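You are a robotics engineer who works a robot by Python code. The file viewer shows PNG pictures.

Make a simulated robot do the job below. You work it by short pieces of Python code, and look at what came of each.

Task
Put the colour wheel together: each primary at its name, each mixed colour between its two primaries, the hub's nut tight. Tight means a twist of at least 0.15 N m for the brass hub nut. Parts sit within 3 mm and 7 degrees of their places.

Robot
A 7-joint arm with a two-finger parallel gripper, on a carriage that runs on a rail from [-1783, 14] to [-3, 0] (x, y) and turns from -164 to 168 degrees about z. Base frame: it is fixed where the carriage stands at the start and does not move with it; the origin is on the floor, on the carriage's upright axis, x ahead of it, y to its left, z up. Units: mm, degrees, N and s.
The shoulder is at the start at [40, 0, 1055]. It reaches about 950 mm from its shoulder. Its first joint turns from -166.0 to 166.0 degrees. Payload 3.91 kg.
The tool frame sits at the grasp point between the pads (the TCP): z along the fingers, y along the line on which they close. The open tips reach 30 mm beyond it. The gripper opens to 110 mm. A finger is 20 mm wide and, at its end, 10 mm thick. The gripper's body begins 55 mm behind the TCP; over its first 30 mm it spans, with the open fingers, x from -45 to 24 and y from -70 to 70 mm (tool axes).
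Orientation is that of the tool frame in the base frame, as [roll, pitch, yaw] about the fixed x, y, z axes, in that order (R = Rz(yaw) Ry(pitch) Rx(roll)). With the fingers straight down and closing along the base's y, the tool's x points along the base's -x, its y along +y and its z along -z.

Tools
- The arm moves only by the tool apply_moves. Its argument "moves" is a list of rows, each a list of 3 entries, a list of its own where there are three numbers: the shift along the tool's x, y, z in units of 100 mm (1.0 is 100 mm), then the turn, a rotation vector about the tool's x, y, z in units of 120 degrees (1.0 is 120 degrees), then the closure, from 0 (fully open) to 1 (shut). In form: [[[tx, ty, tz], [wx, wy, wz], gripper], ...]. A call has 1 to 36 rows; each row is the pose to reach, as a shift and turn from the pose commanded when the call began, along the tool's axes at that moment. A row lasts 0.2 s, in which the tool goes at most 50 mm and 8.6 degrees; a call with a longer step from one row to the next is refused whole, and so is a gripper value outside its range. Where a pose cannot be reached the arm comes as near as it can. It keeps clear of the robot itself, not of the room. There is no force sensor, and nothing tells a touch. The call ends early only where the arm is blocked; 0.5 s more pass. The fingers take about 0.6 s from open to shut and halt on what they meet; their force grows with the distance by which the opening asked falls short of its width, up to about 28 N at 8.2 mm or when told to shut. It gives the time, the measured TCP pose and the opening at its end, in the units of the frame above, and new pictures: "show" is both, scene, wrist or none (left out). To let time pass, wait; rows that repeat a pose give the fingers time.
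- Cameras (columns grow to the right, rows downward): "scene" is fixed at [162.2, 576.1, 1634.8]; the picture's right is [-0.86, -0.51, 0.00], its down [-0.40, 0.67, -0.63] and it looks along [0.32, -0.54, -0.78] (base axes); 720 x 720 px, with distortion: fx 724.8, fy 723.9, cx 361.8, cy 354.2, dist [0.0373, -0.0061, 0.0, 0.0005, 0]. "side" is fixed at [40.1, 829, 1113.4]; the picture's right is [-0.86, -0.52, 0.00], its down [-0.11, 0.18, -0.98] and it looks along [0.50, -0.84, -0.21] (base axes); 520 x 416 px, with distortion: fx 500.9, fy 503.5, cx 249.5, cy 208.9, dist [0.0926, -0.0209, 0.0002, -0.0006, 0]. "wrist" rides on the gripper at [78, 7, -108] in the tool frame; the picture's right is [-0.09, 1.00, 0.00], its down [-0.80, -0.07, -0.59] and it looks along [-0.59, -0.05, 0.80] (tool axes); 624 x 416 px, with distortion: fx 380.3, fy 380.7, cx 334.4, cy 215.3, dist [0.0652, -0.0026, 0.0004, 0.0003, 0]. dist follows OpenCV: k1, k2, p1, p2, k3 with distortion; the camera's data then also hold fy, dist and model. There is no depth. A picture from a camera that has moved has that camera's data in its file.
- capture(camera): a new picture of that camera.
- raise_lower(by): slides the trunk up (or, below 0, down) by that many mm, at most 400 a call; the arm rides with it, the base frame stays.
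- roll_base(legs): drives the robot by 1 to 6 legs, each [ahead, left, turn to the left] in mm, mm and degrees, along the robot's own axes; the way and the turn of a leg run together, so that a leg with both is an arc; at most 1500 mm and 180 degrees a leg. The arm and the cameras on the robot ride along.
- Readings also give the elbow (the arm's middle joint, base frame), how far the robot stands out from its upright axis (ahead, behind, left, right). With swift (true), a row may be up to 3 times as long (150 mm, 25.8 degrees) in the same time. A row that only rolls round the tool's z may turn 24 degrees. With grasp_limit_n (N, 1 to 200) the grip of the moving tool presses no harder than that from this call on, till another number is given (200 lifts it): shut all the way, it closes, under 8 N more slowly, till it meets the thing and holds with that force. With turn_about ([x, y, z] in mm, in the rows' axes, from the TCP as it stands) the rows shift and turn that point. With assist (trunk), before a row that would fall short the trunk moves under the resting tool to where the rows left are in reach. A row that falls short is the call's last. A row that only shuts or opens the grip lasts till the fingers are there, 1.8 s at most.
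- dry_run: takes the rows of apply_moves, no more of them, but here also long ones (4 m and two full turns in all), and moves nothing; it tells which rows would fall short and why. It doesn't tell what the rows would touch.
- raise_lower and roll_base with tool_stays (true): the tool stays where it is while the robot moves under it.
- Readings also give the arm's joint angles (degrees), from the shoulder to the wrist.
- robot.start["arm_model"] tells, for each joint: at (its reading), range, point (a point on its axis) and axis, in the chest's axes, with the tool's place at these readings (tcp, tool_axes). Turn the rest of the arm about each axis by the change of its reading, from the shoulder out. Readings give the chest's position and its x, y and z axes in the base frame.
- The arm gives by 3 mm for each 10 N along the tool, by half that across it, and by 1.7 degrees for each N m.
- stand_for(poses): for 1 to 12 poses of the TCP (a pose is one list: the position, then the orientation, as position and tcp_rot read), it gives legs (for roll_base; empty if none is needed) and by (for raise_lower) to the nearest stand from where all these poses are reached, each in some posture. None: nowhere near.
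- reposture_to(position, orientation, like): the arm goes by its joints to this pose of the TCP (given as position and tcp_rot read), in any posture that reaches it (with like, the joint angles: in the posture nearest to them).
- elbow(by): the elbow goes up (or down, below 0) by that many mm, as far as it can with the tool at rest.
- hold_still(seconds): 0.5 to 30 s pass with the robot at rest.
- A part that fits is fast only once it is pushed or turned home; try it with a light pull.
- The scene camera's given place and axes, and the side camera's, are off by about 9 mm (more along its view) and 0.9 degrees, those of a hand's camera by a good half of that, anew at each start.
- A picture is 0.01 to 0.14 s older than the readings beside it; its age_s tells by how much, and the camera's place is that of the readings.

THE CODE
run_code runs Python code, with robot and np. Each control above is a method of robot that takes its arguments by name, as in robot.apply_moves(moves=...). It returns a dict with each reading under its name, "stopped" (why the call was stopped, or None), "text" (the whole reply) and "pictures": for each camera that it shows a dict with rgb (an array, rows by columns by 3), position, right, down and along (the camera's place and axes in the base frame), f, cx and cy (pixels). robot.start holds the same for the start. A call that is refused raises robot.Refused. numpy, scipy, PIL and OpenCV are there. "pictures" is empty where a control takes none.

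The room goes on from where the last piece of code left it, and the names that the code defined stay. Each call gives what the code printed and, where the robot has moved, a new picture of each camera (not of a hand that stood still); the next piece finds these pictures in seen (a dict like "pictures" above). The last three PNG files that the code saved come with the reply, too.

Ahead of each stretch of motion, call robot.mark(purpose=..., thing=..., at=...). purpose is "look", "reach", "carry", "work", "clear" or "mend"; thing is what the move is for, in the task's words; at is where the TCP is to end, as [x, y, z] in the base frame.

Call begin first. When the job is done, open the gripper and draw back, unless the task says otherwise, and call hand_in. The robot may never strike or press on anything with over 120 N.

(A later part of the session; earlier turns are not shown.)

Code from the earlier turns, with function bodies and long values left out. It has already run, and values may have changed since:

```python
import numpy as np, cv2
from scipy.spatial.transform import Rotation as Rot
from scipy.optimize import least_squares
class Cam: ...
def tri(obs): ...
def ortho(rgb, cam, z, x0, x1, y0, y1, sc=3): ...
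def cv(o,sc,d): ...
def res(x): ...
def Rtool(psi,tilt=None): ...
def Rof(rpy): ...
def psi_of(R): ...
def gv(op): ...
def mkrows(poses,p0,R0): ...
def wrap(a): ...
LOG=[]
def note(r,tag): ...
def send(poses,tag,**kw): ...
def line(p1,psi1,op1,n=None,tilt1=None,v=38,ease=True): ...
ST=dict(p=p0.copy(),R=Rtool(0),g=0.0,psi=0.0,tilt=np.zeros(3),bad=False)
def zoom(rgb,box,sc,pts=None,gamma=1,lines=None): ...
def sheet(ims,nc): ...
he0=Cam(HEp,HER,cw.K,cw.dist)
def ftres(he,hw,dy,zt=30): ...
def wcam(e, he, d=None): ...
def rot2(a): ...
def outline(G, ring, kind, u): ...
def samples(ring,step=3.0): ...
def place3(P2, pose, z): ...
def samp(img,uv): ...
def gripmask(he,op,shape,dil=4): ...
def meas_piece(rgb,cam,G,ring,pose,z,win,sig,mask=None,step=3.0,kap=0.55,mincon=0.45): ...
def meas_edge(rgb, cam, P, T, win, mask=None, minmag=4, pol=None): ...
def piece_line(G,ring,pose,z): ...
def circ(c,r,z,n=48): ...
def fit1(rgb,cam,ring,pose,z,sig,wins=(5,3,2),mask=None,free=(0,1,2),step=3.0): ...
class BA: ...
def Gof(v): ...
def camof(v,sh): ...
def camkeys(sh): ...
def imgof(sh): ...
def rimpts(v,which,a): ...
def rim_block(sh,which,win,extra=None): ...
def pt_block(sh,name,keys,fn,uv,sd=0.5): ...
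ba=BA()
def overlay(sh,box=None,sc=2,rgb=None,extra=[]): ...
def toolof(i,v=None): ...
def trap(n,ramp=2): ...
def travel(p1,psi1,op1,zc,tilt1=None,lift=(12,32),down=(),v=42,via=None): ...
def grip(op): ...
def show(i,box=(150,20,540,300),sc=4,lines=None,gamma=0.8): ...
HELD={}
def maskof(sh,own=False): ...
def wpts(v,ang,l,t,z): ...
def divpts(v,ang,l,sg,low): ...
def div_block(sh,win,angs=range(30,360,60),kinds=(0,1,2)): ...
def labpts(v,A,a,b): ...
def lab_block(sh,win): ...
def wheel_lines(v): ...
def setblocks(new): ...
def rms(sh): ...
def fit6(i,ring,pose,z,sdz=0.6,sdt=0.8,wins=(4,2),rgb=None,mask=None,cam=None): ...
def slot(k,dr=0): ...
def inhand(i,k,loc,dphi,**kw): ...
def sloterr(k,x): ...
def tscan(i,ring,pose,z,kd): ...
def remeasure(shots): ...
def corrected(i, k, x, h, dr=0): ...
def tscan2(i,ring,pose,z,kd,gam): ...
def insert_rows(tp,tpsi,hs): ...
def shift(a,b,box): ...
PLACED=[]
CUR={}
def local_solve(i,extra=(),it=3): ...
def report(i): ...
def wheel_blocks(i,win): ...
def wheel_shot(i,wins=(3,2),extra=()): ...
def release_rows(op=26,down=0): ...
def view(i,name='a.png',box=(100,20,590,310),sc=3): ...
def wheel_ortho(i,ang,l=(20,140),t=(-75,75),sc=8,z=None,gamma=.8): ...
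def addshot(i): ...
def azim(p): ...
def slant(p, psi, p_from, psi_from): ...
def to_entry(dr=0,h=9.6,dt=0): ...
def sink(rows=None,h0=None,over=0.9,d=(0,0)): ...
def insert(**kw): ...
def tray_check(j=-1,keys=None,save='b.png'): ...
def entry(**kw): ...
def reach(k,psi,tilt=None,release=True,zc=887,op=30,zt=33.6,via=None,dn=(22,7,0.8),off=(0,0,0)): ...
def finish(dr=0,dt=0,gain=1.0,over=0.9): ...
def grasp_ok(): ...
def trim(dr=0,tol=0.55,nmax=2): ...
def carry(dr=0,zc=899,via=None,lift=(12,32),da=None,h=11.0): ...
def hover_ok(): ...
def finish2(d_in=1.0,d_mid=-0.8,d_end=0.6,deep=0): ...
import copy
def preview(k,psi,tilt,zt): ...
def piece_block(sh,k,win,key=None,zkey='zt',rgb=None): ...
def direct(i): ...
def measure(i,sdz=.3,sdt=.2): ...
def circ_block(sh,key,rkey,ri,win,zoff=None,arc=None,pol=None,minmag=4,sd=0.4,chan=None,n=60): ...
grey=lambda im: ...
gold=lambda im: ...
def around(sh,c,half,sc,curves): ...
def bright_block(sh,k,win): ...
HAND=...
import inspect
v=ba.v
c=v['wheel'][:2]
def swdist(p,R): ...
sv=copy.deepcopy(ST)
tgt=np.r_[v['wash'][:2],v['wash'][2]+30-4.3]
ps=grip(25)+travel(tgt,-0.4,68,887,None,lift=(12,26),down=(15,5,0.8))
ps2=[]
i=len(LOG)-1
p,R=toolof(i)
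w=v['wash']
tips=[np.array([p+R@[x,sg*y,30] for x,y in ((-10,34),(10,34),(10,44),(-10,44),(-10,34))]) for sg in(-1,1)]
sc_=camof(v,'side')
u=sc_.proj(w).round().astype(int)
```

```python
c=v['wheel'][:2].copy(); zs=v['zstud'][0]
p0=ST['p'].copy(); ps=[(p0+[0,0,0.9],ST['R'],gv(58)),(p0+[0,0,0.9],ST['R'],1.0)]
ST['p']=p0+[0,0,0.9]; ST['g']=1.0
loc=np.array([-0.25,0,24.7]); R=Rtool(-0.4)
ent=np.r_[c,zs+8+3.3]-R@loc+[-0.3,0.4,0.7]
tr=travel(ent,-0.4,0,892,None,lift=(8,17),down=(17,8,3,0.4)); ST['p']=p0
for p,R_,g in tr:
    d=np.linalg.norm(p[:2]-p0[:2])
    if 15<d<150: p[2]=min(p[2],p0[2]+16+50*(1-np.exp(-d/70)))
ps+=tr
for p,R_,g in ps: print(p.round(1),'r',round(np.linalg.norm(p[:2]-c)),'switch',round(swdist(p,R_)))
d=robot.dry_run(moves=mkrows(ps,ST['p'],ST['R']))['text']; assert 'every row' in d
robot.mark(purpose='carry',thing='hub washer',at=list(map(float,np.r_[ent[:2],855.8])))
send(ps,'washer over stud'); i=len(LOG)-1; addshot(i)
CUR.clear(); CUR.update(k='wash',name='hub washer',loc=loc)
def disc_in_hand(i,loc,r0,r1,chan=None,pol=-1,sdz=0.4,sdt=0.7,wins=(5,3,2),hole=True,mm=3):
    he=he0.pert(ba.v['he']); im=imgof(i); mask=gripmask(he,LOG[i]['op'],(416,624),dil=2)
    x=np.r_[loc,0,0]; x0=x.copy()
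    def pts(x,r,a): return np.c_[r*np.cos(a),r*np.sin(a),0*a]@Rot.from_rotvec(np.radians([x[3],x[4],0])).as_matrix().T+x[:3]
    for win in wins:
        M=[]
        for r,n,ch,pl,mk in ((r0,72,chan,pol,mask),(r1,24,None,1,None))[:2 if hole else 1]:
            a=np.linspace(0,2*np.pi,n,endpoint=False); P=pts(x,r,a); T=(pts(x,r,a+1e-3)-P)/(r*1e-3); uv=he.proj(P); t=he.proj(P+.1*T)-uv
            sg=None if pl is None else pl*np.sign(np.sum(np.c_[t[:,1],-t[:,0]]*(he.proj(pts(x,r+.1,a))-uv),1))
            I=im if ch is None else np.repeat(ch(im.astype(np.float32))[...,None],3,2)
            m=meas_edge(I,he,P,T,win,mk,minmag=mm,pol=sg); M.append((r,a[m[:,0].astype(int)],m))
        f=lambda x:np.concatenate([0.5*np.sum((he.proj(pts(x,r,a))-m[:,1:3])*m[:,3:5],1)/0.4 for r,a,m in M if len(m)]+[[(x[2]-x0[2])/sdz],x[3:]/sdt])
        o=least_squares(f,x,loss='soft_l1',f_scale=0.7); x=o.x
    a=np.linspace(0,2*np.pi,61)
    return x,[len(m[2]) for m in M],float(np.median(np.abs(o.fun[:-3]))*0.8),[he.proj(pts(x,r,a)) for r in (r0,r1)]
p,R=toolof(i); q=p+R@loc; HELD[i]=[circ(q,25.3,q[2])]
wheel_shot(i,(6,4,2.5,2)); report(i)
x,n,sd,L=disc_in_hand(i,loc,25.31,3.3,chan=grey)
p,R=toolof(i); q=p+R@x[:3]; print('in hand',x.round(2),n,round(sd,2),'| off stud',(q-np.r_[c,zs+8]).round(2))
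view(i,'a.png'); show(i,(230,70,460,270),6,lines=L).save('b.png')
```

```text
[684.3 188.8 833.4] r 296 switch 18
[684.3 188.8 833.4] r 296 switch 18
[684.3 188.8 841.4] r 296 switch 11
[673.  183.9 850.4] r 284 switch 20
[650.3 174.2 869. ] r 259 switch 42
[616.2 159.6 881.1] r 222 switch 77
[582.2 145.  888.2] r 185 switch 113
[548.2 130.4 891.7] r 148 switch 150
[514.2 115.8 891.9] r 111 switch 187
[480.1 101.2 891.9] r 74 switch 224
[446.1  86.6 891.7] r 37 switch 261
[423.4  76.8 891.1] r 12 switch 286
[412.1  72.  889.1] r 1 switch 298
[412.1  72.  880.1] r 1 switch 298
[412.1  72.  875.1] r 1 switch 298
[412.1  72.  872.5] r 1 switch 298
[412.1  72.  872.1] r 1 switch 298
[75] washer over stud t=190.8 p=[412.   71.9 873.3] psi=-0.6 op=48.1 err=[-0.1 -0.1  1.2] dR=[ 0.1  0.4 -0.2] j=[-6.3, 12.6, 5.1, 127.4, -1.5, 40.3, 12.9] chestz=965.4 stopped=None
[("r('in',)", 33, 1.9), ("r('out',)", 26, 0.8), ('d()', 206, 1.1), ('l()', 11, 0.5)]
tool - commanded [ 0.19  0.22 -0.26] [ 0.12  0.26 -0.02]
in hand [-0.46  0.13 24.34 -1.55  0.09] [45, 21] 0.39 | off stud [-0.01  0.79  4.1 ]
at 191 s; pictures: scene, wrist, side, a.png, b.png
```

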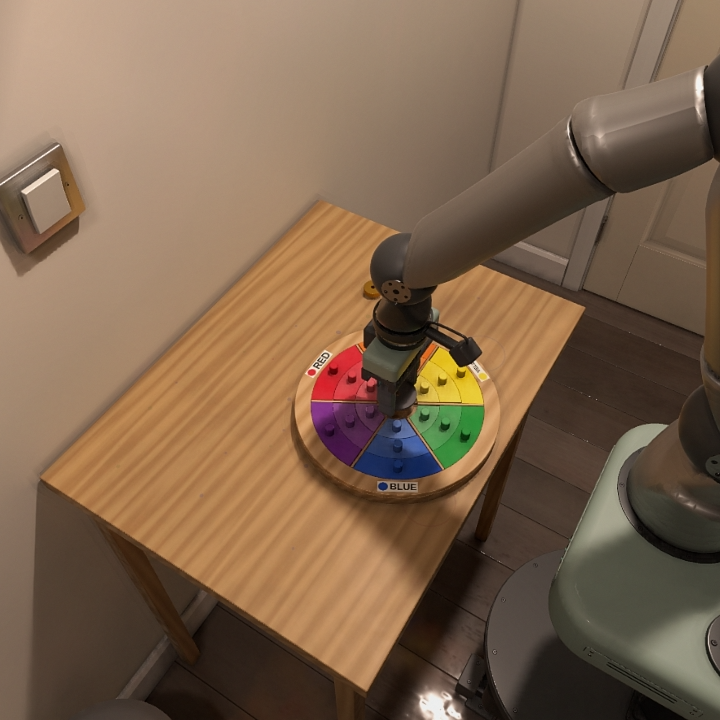

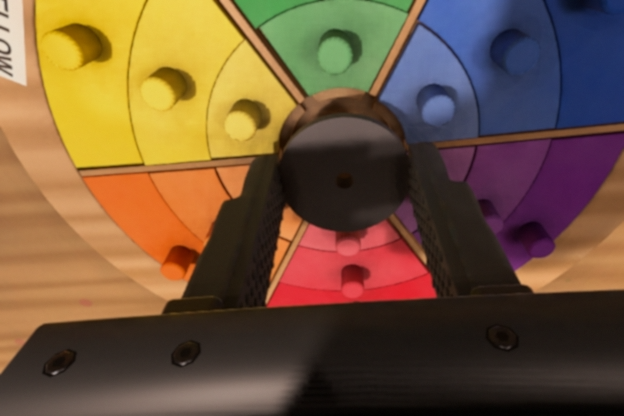

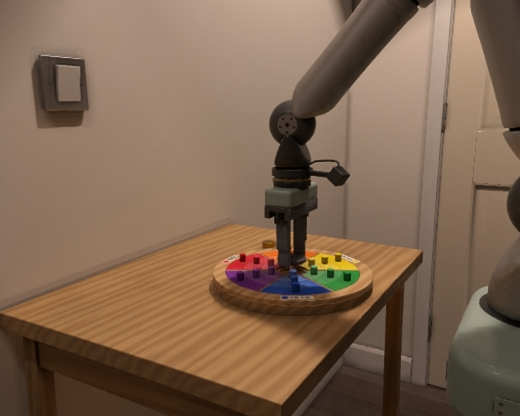

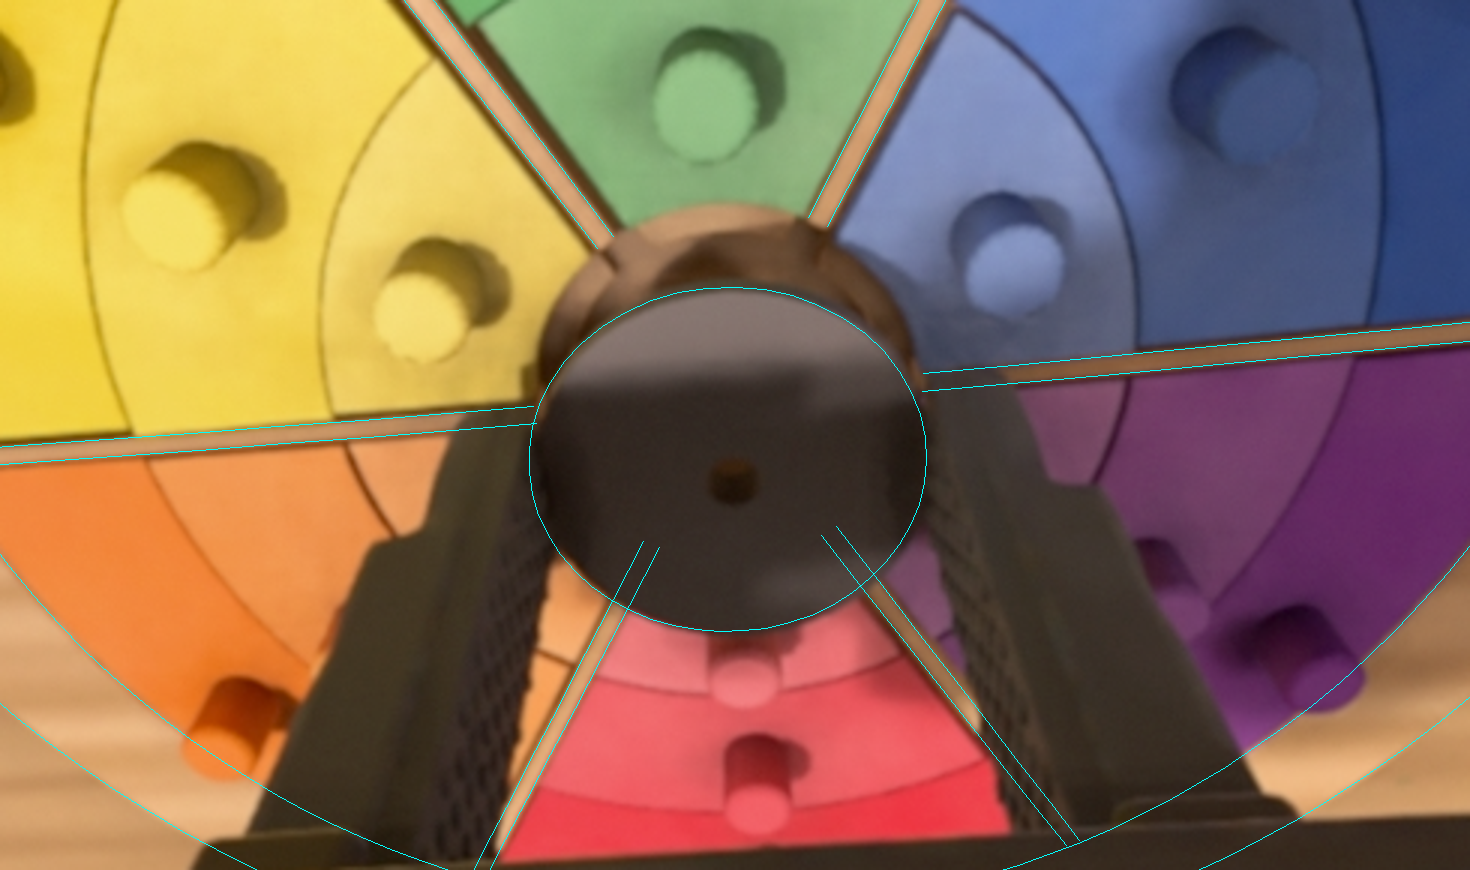

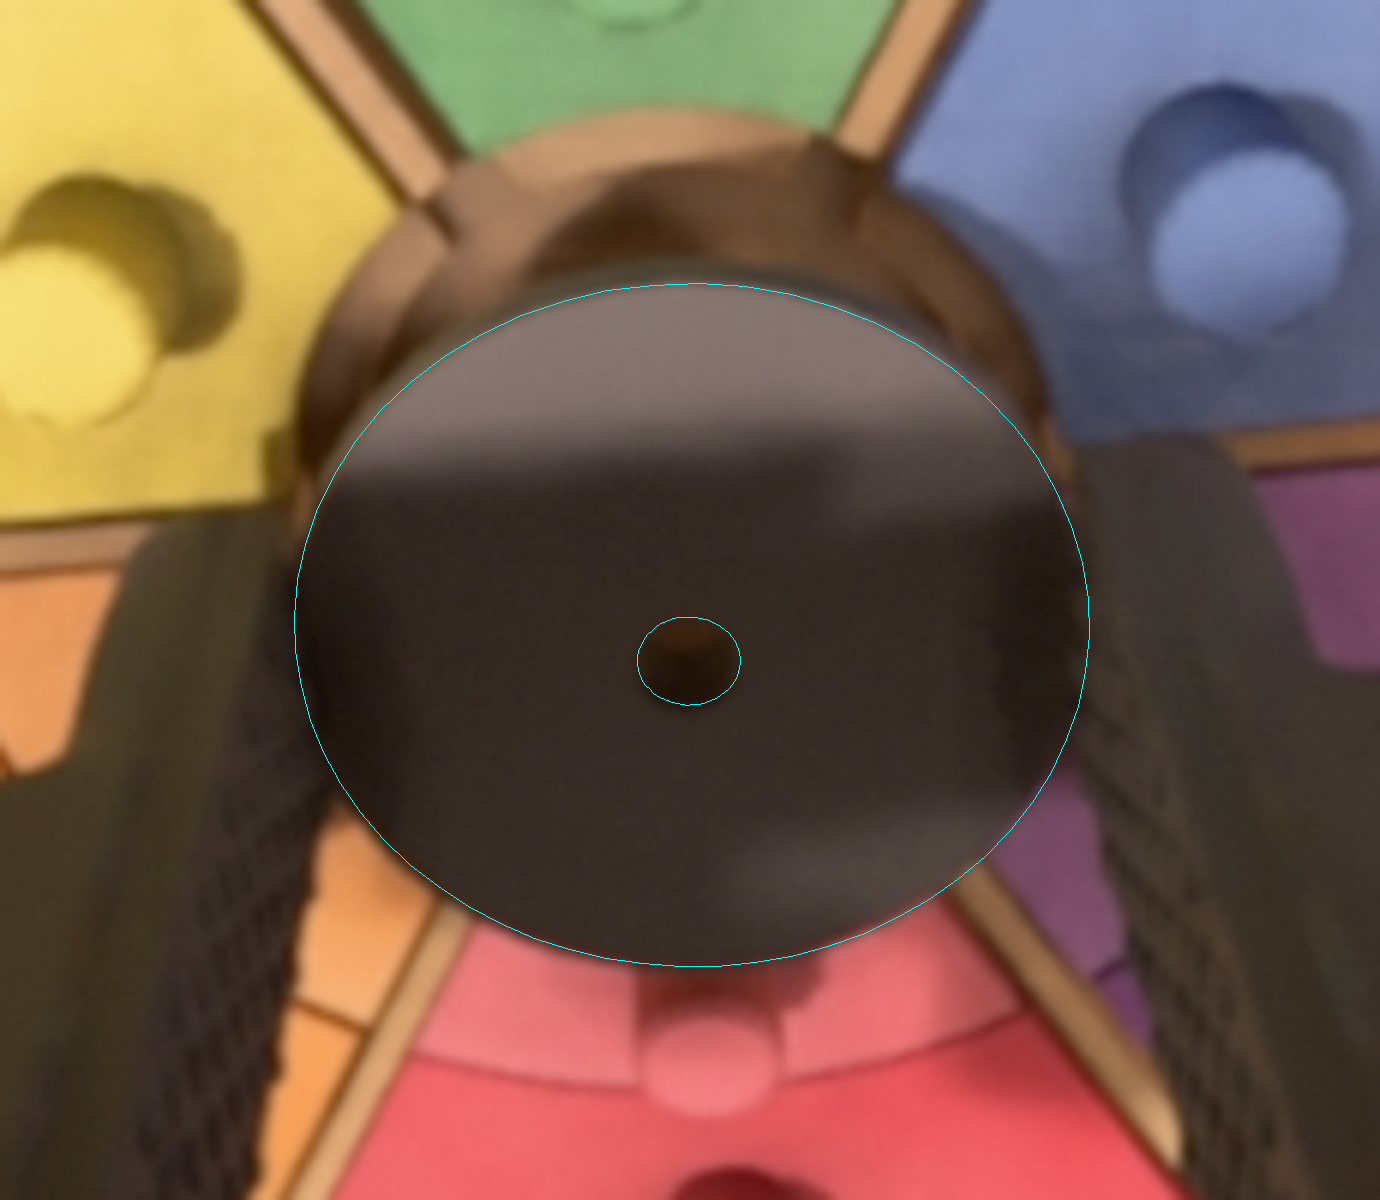

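```python
p,R=toolof(i); print(v['div'],p)
p0=ST['p'].copy(); d=np.array([0.0,-0.7,0]); H=p[2]-856.3
send([(p0+d+[0,0,-h],ST['R'],1.0) for h in (2.2,5.5,10.5,H-1.3,H-0.2,H)],'washer on stud'); i=len(LOG)-1; addshot(i)
loc=x[:3].copy(); p,R=toolof(i); q=p+R@loc; HELD[i]=[circ(q,25.3,q[2])]
wheel_shot(i,(6,4,2.5,2)); report(i)
x,n,sd,L=disc_in_hand(i,loc,25.31,3.3,chan=grey,hole=False)
p,R=toolof(i); q=p+R@x[:3]; print('tool',p.round(2),'in hand',x.round(2),n,round(sd,2),'| off seat',(q-np.r_[c,v['rim'][2]]).round(2))
show(i,(230,70,460,270),6,lines=L+[camof(v,i).proj(circ(c,2,zs))]).save('b.png')
```

```text
[ 1.40577323 -0.14467215] [412.2454885   72.19395337 871.8033049 ]
[76] washer on stud t=192.1 p=[413.1  71.3 856.5] psi=-0.6 op=48.1 err=[ 1.   0.  -0.1] dR=[ 0.1  0.3 -0.2] j=[-6.3, 14.5, 4.9, 128.1, -1.8, 37.7, 13.0] chestz=965.4 stopped=None
[("r('in',)", 30, 1.5), ("r('out',)", 19, 1.1), ('d()', 211, 1.1)]
tool - commanded [ 0.95  0.04 -0.13] [0.15 0.16 0.01]
tool [413.01  71.31 856.44] in hand [ 0.05  0.1  23.36  0.46  0.25] [46] 0.31 | off seat [ 0.29 -0.1   8.07]
at 192 s; pictures: scene, wrist, side, b.png
```

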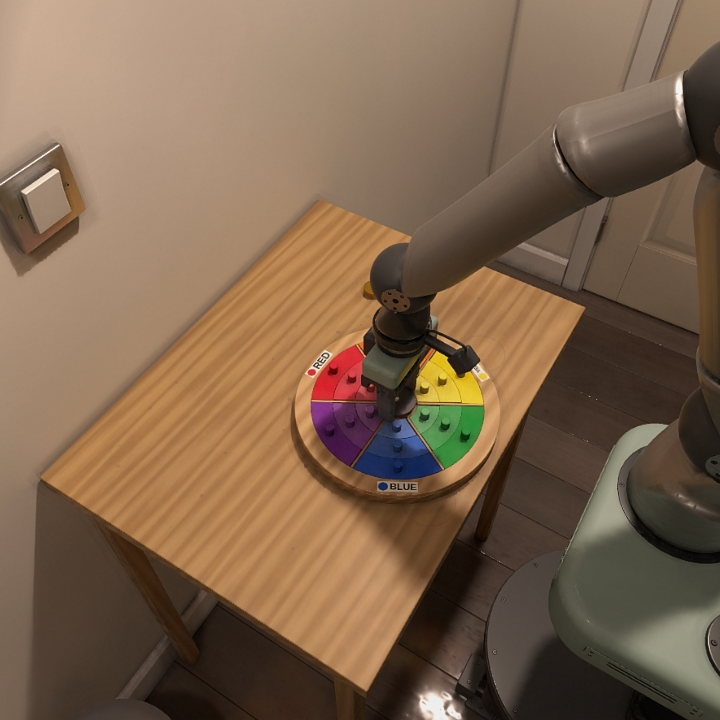

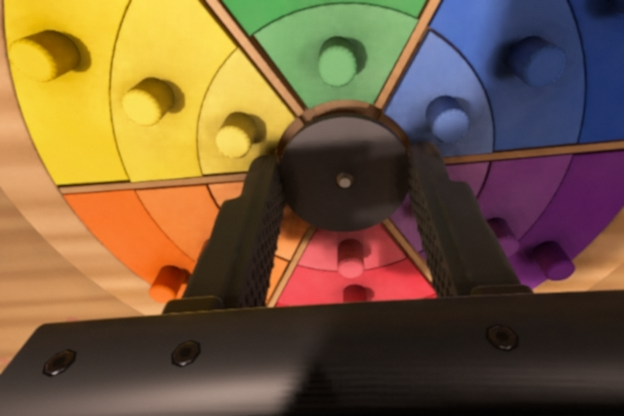

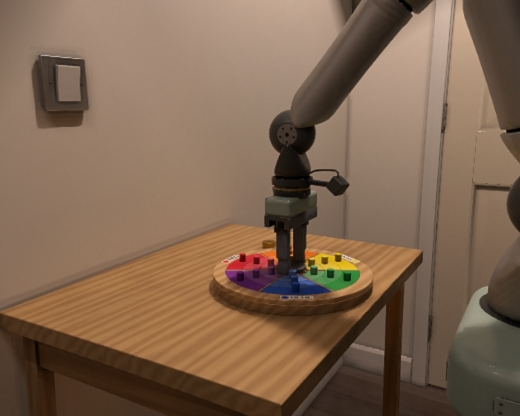

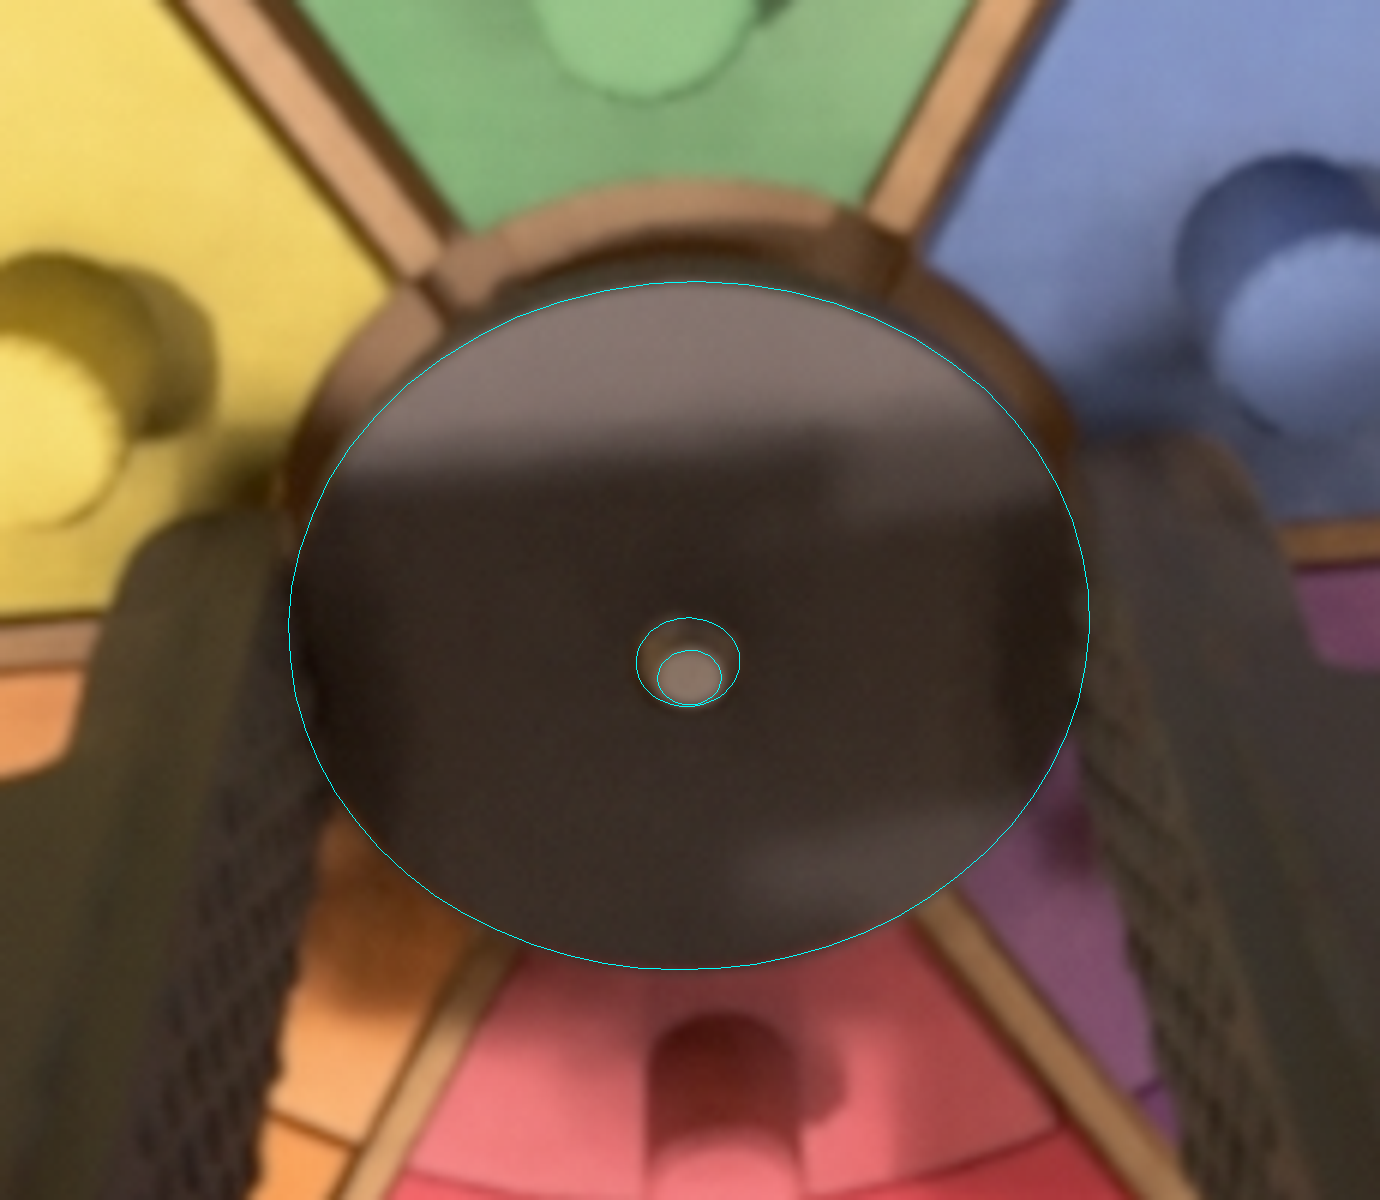

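```python
robot.mark(purpose='clear',thing='hub washer',at=list(map(float,ST['p']+[-0.3,0,-0.7])))
p1=ST['p']+[-0.3,0,-0.7]
send([(p1,ST['R'],gv(45)),(p1,ST['R'],gv(58))],'washer let go'); i=len(LOG)-1; addshot(i)
HELD[i]=[circ(c,25.3,825)]
wheel_shot(i,(4,2.5,2)); report(i)
p,R=toolof(i); loc=R.T@(np.r_[c,825.]-p)
x,n,sd,L=disc_in_hand(i,loc,25.31,3.3,chan=grey,hole=False,sdz=2,sdt=2)
q=p+R@x[:3]; print('tool',p.round(2),'in hand',x.round(2),n,round(sd,2),'| off seat',(q-np.r_[c,v['rim'][2]]).round(2))
cam=camof(v,i)
show(i,(230,60,460,260),6,lines=[cam.proj(circ(c,25.31,825)),cam.proj(circ(c,3.3,825)),cam.proj(circ(c,2,zs))]).save('b.png'); show(i,(230,60,460,260),6).save('a.png')
```

```text
[77] washer let go t=192.9 p=[412.5  71.6 856.7] psi=-0.5 op=58.3 err=[0.7 0.3 0.8] dR=[ 0.   0.2 -0.1] j=[-6.4, 14.4, 4.9, 128.3, -1.9, 37.5, 13.1] chestz=965.5 stopped=None
[("r('in',)", 27, 1.4), ("r('out',)", 18, 1.2), ('d()', 231, 1.0)]
tool - commanded [ 0.62 -0.43 -0.52] [0.09 0.09 0.02]
tool [412.38  70.85 855.34] in hand [-0.84  0.7  30.28  0.49 -1.09] [69] 0.11 | off seat [0.57 0.01 0.07]
at 193 s; pictures: scene, wrist, side, b.png, a.png
```

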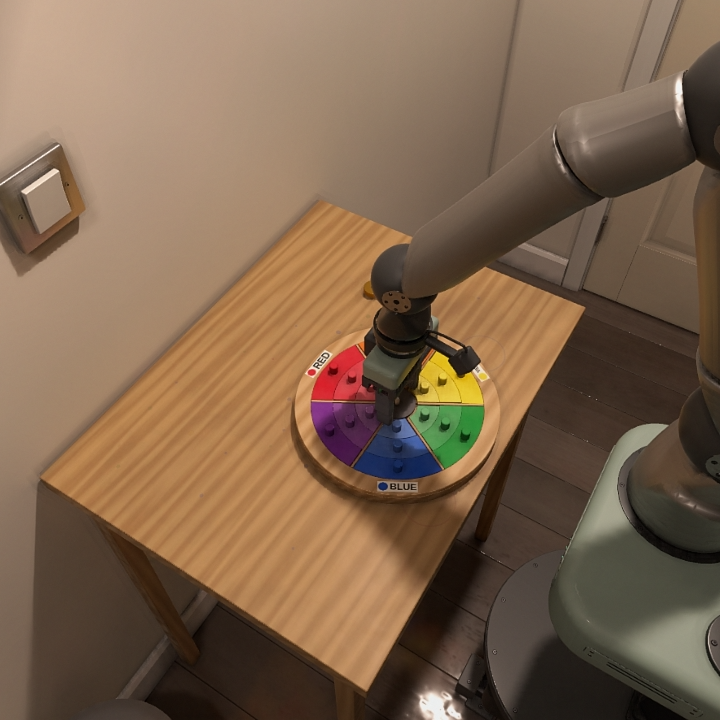

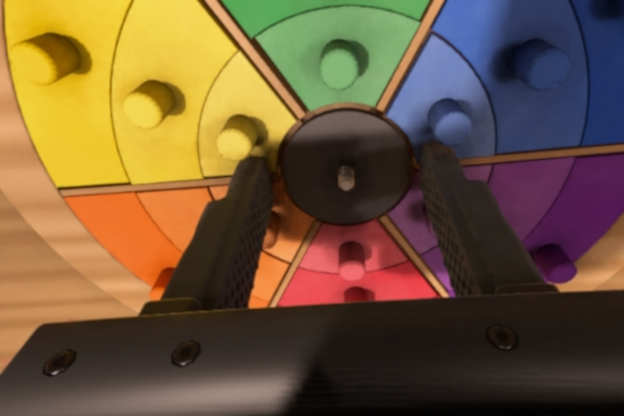

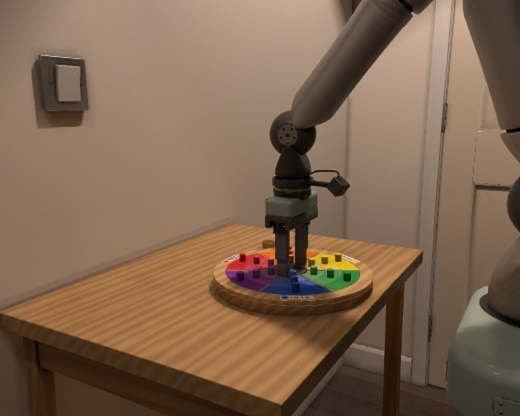

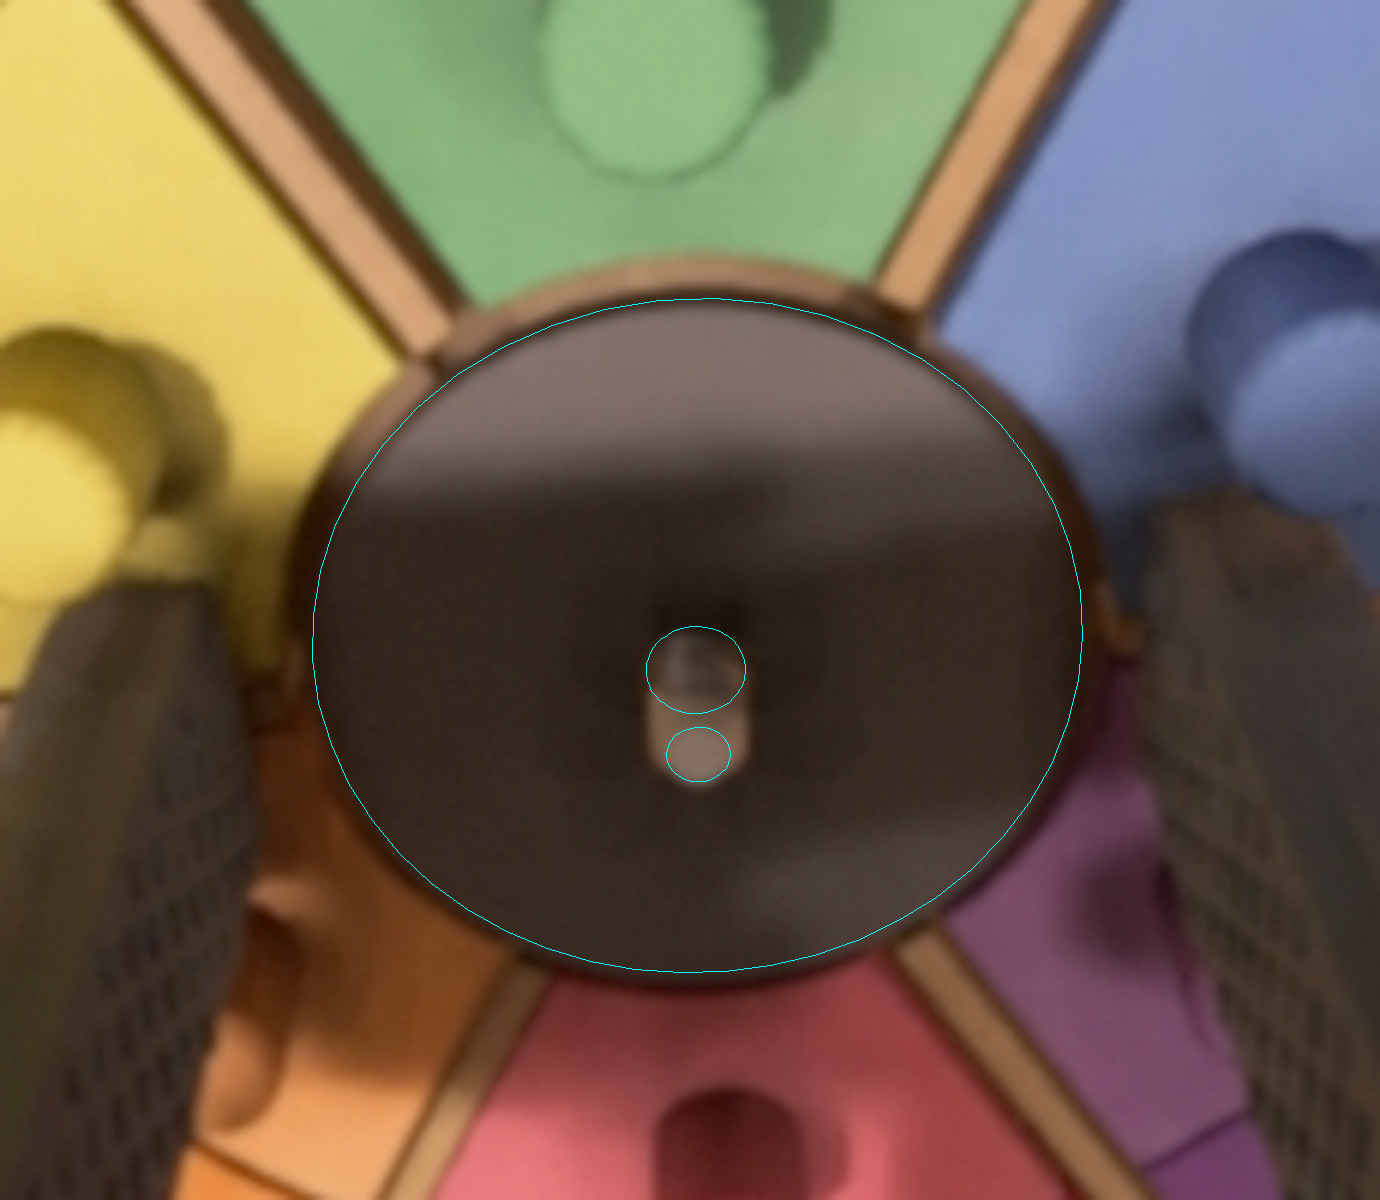

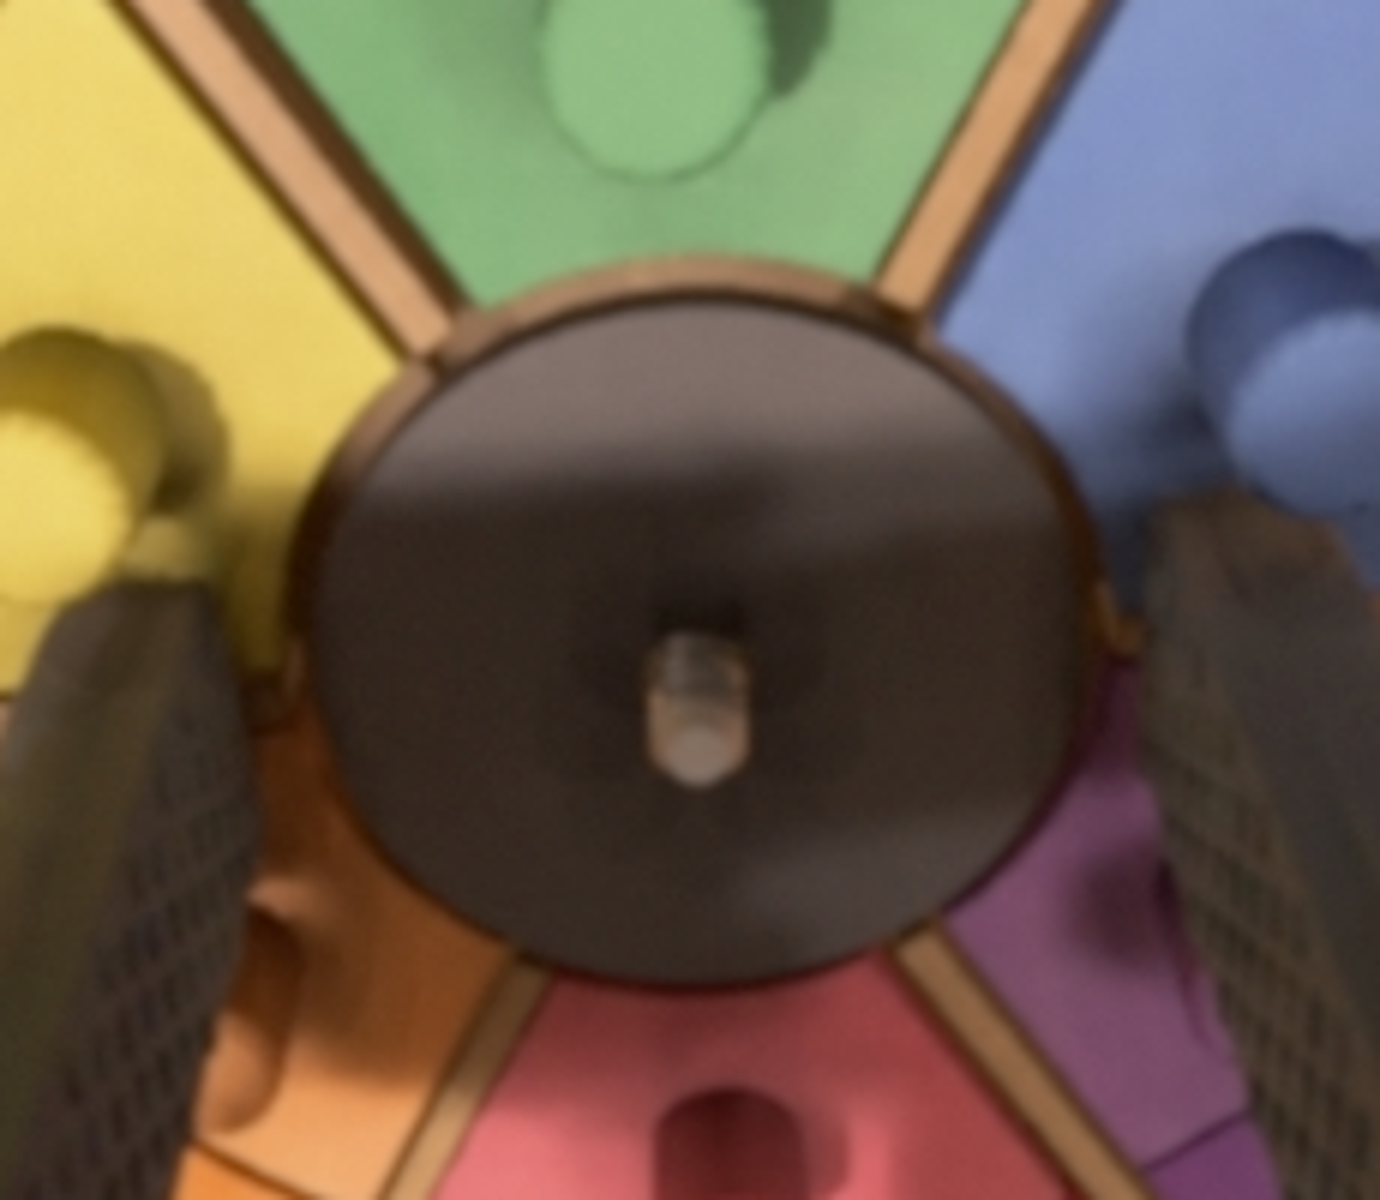

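```python
gs=inspect.getsource(gold) if 'gold' in globals() else None; print(gs)
for win in (4,2):
    setblocks([circ_block(71,'nut','nutg',1,win,pol=1,minmag=3,n=24)]); local_solve(71,('nut',))
print(v['nut'].round(2),v['nutg'].round(2))
tgt=np.r_[v['nut'][:2],v['nut'][2]+30-7.7]
sv=copy.deepcopy(ST); ps=travel(tgt,84,44,889,None,lift=(16,29),down=(22,7,0.8))
for p,R_,g in ps: print(p.round(1),round(psi_of(R_)),'r',round(np.linalg.norm(p[:2]-c)))
d=robot.dry_run(moves=mkrows(ps,ST['p'],ST['R']))['text']; assert 'every row' in d
robot.mark(purpose='reach',thing='brass hub nut',at=list(map(float,tgt)))
send(ps,'grasp nut'); i=len(LOG)-1; addshot(i)
for win in (6,3,2):
    setblocks([circ_block(i,'nut','nutg',0,win,arc='far',chan=gold,pol=-1,minmag=2),circ_block(i,'nut','nutg',1,win,pol=1,minmag=3,n=24)]+wheel_blocks(i,win))
    local_solve(i,('nut',))
report(i); p,R=toolof(i); w=v['nut']; print('nut',w.round(2),'in tool',(R.T@(w-p)).round(2))
around(i,w,80,8,[circ(w,v['nutg'][0],w[2]),circ(w,v['nutg'][1],w[2]),circ(w,v['nutg'][0],w[2]-9)]).save('a.png'); tray_check()
```

```text
gold=lambda im:0.5*im[...,0]-im[...,2]

[ 556.52 -108.37  811.77] [14.51  3.13 12.  ]
[411.8  71.3 871.9] 0 r 1
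[416.1  65.8 884.9] 2 r 7
[424.9  54.9 887.8] 7 r 21
[438.1  38.6 888.6] 15 r 42
[451.2  22.3 888.9] 23 r 63
[464.4   6.  889. ] 30 r 84
[477.6 -10.4 889. ] 38 r 105
[490.7 -26.7 889. ] 46 r 126
[503.9 -43.  888.9] 53 r 147
[517.  -59.4 888.7] 61 r 167
[530.2 -75.7 888.1] 69 r 188
[543.4 -92.  886. ] 76 r 209
[ 552.1 -102.9  879.1] 81 r 223
[ 556.5 -108.4  856.1] 84 r 230
[ 556.5 -108.4  841.1] 84 r 230
[ 556.5 -108.4  834.9] 84 r 230
[ 556.5 -108.4  834.1] 84 r 230
[78] grasp nut t=196.6 p=[ 556.3 -108.4  833.1] psi=84.0 op=44.7 err=[-0.2 -0.  -1. ] dR=[-0.12 -0.19  0.  ] j=[21.8, 34.2, 13.4, 100.4, -10.6, 46.5, -87.3] chestz=965.4 stopped=None
[("c('nut', 0, None, 'far')", 30, 2.3), ("c('nut', 1, None, None)", 24, 1.1)]
tool - commanded [ 0.09  1.18 -1.21] [-0.15 -0.1   0.05]
nut [ 556.5  -108.38  811.78] in tool [1.150e+00 2.000e-02 2.109e+01]
at 197 s; pictures: scene, wrist, side, a.png, b.png
```

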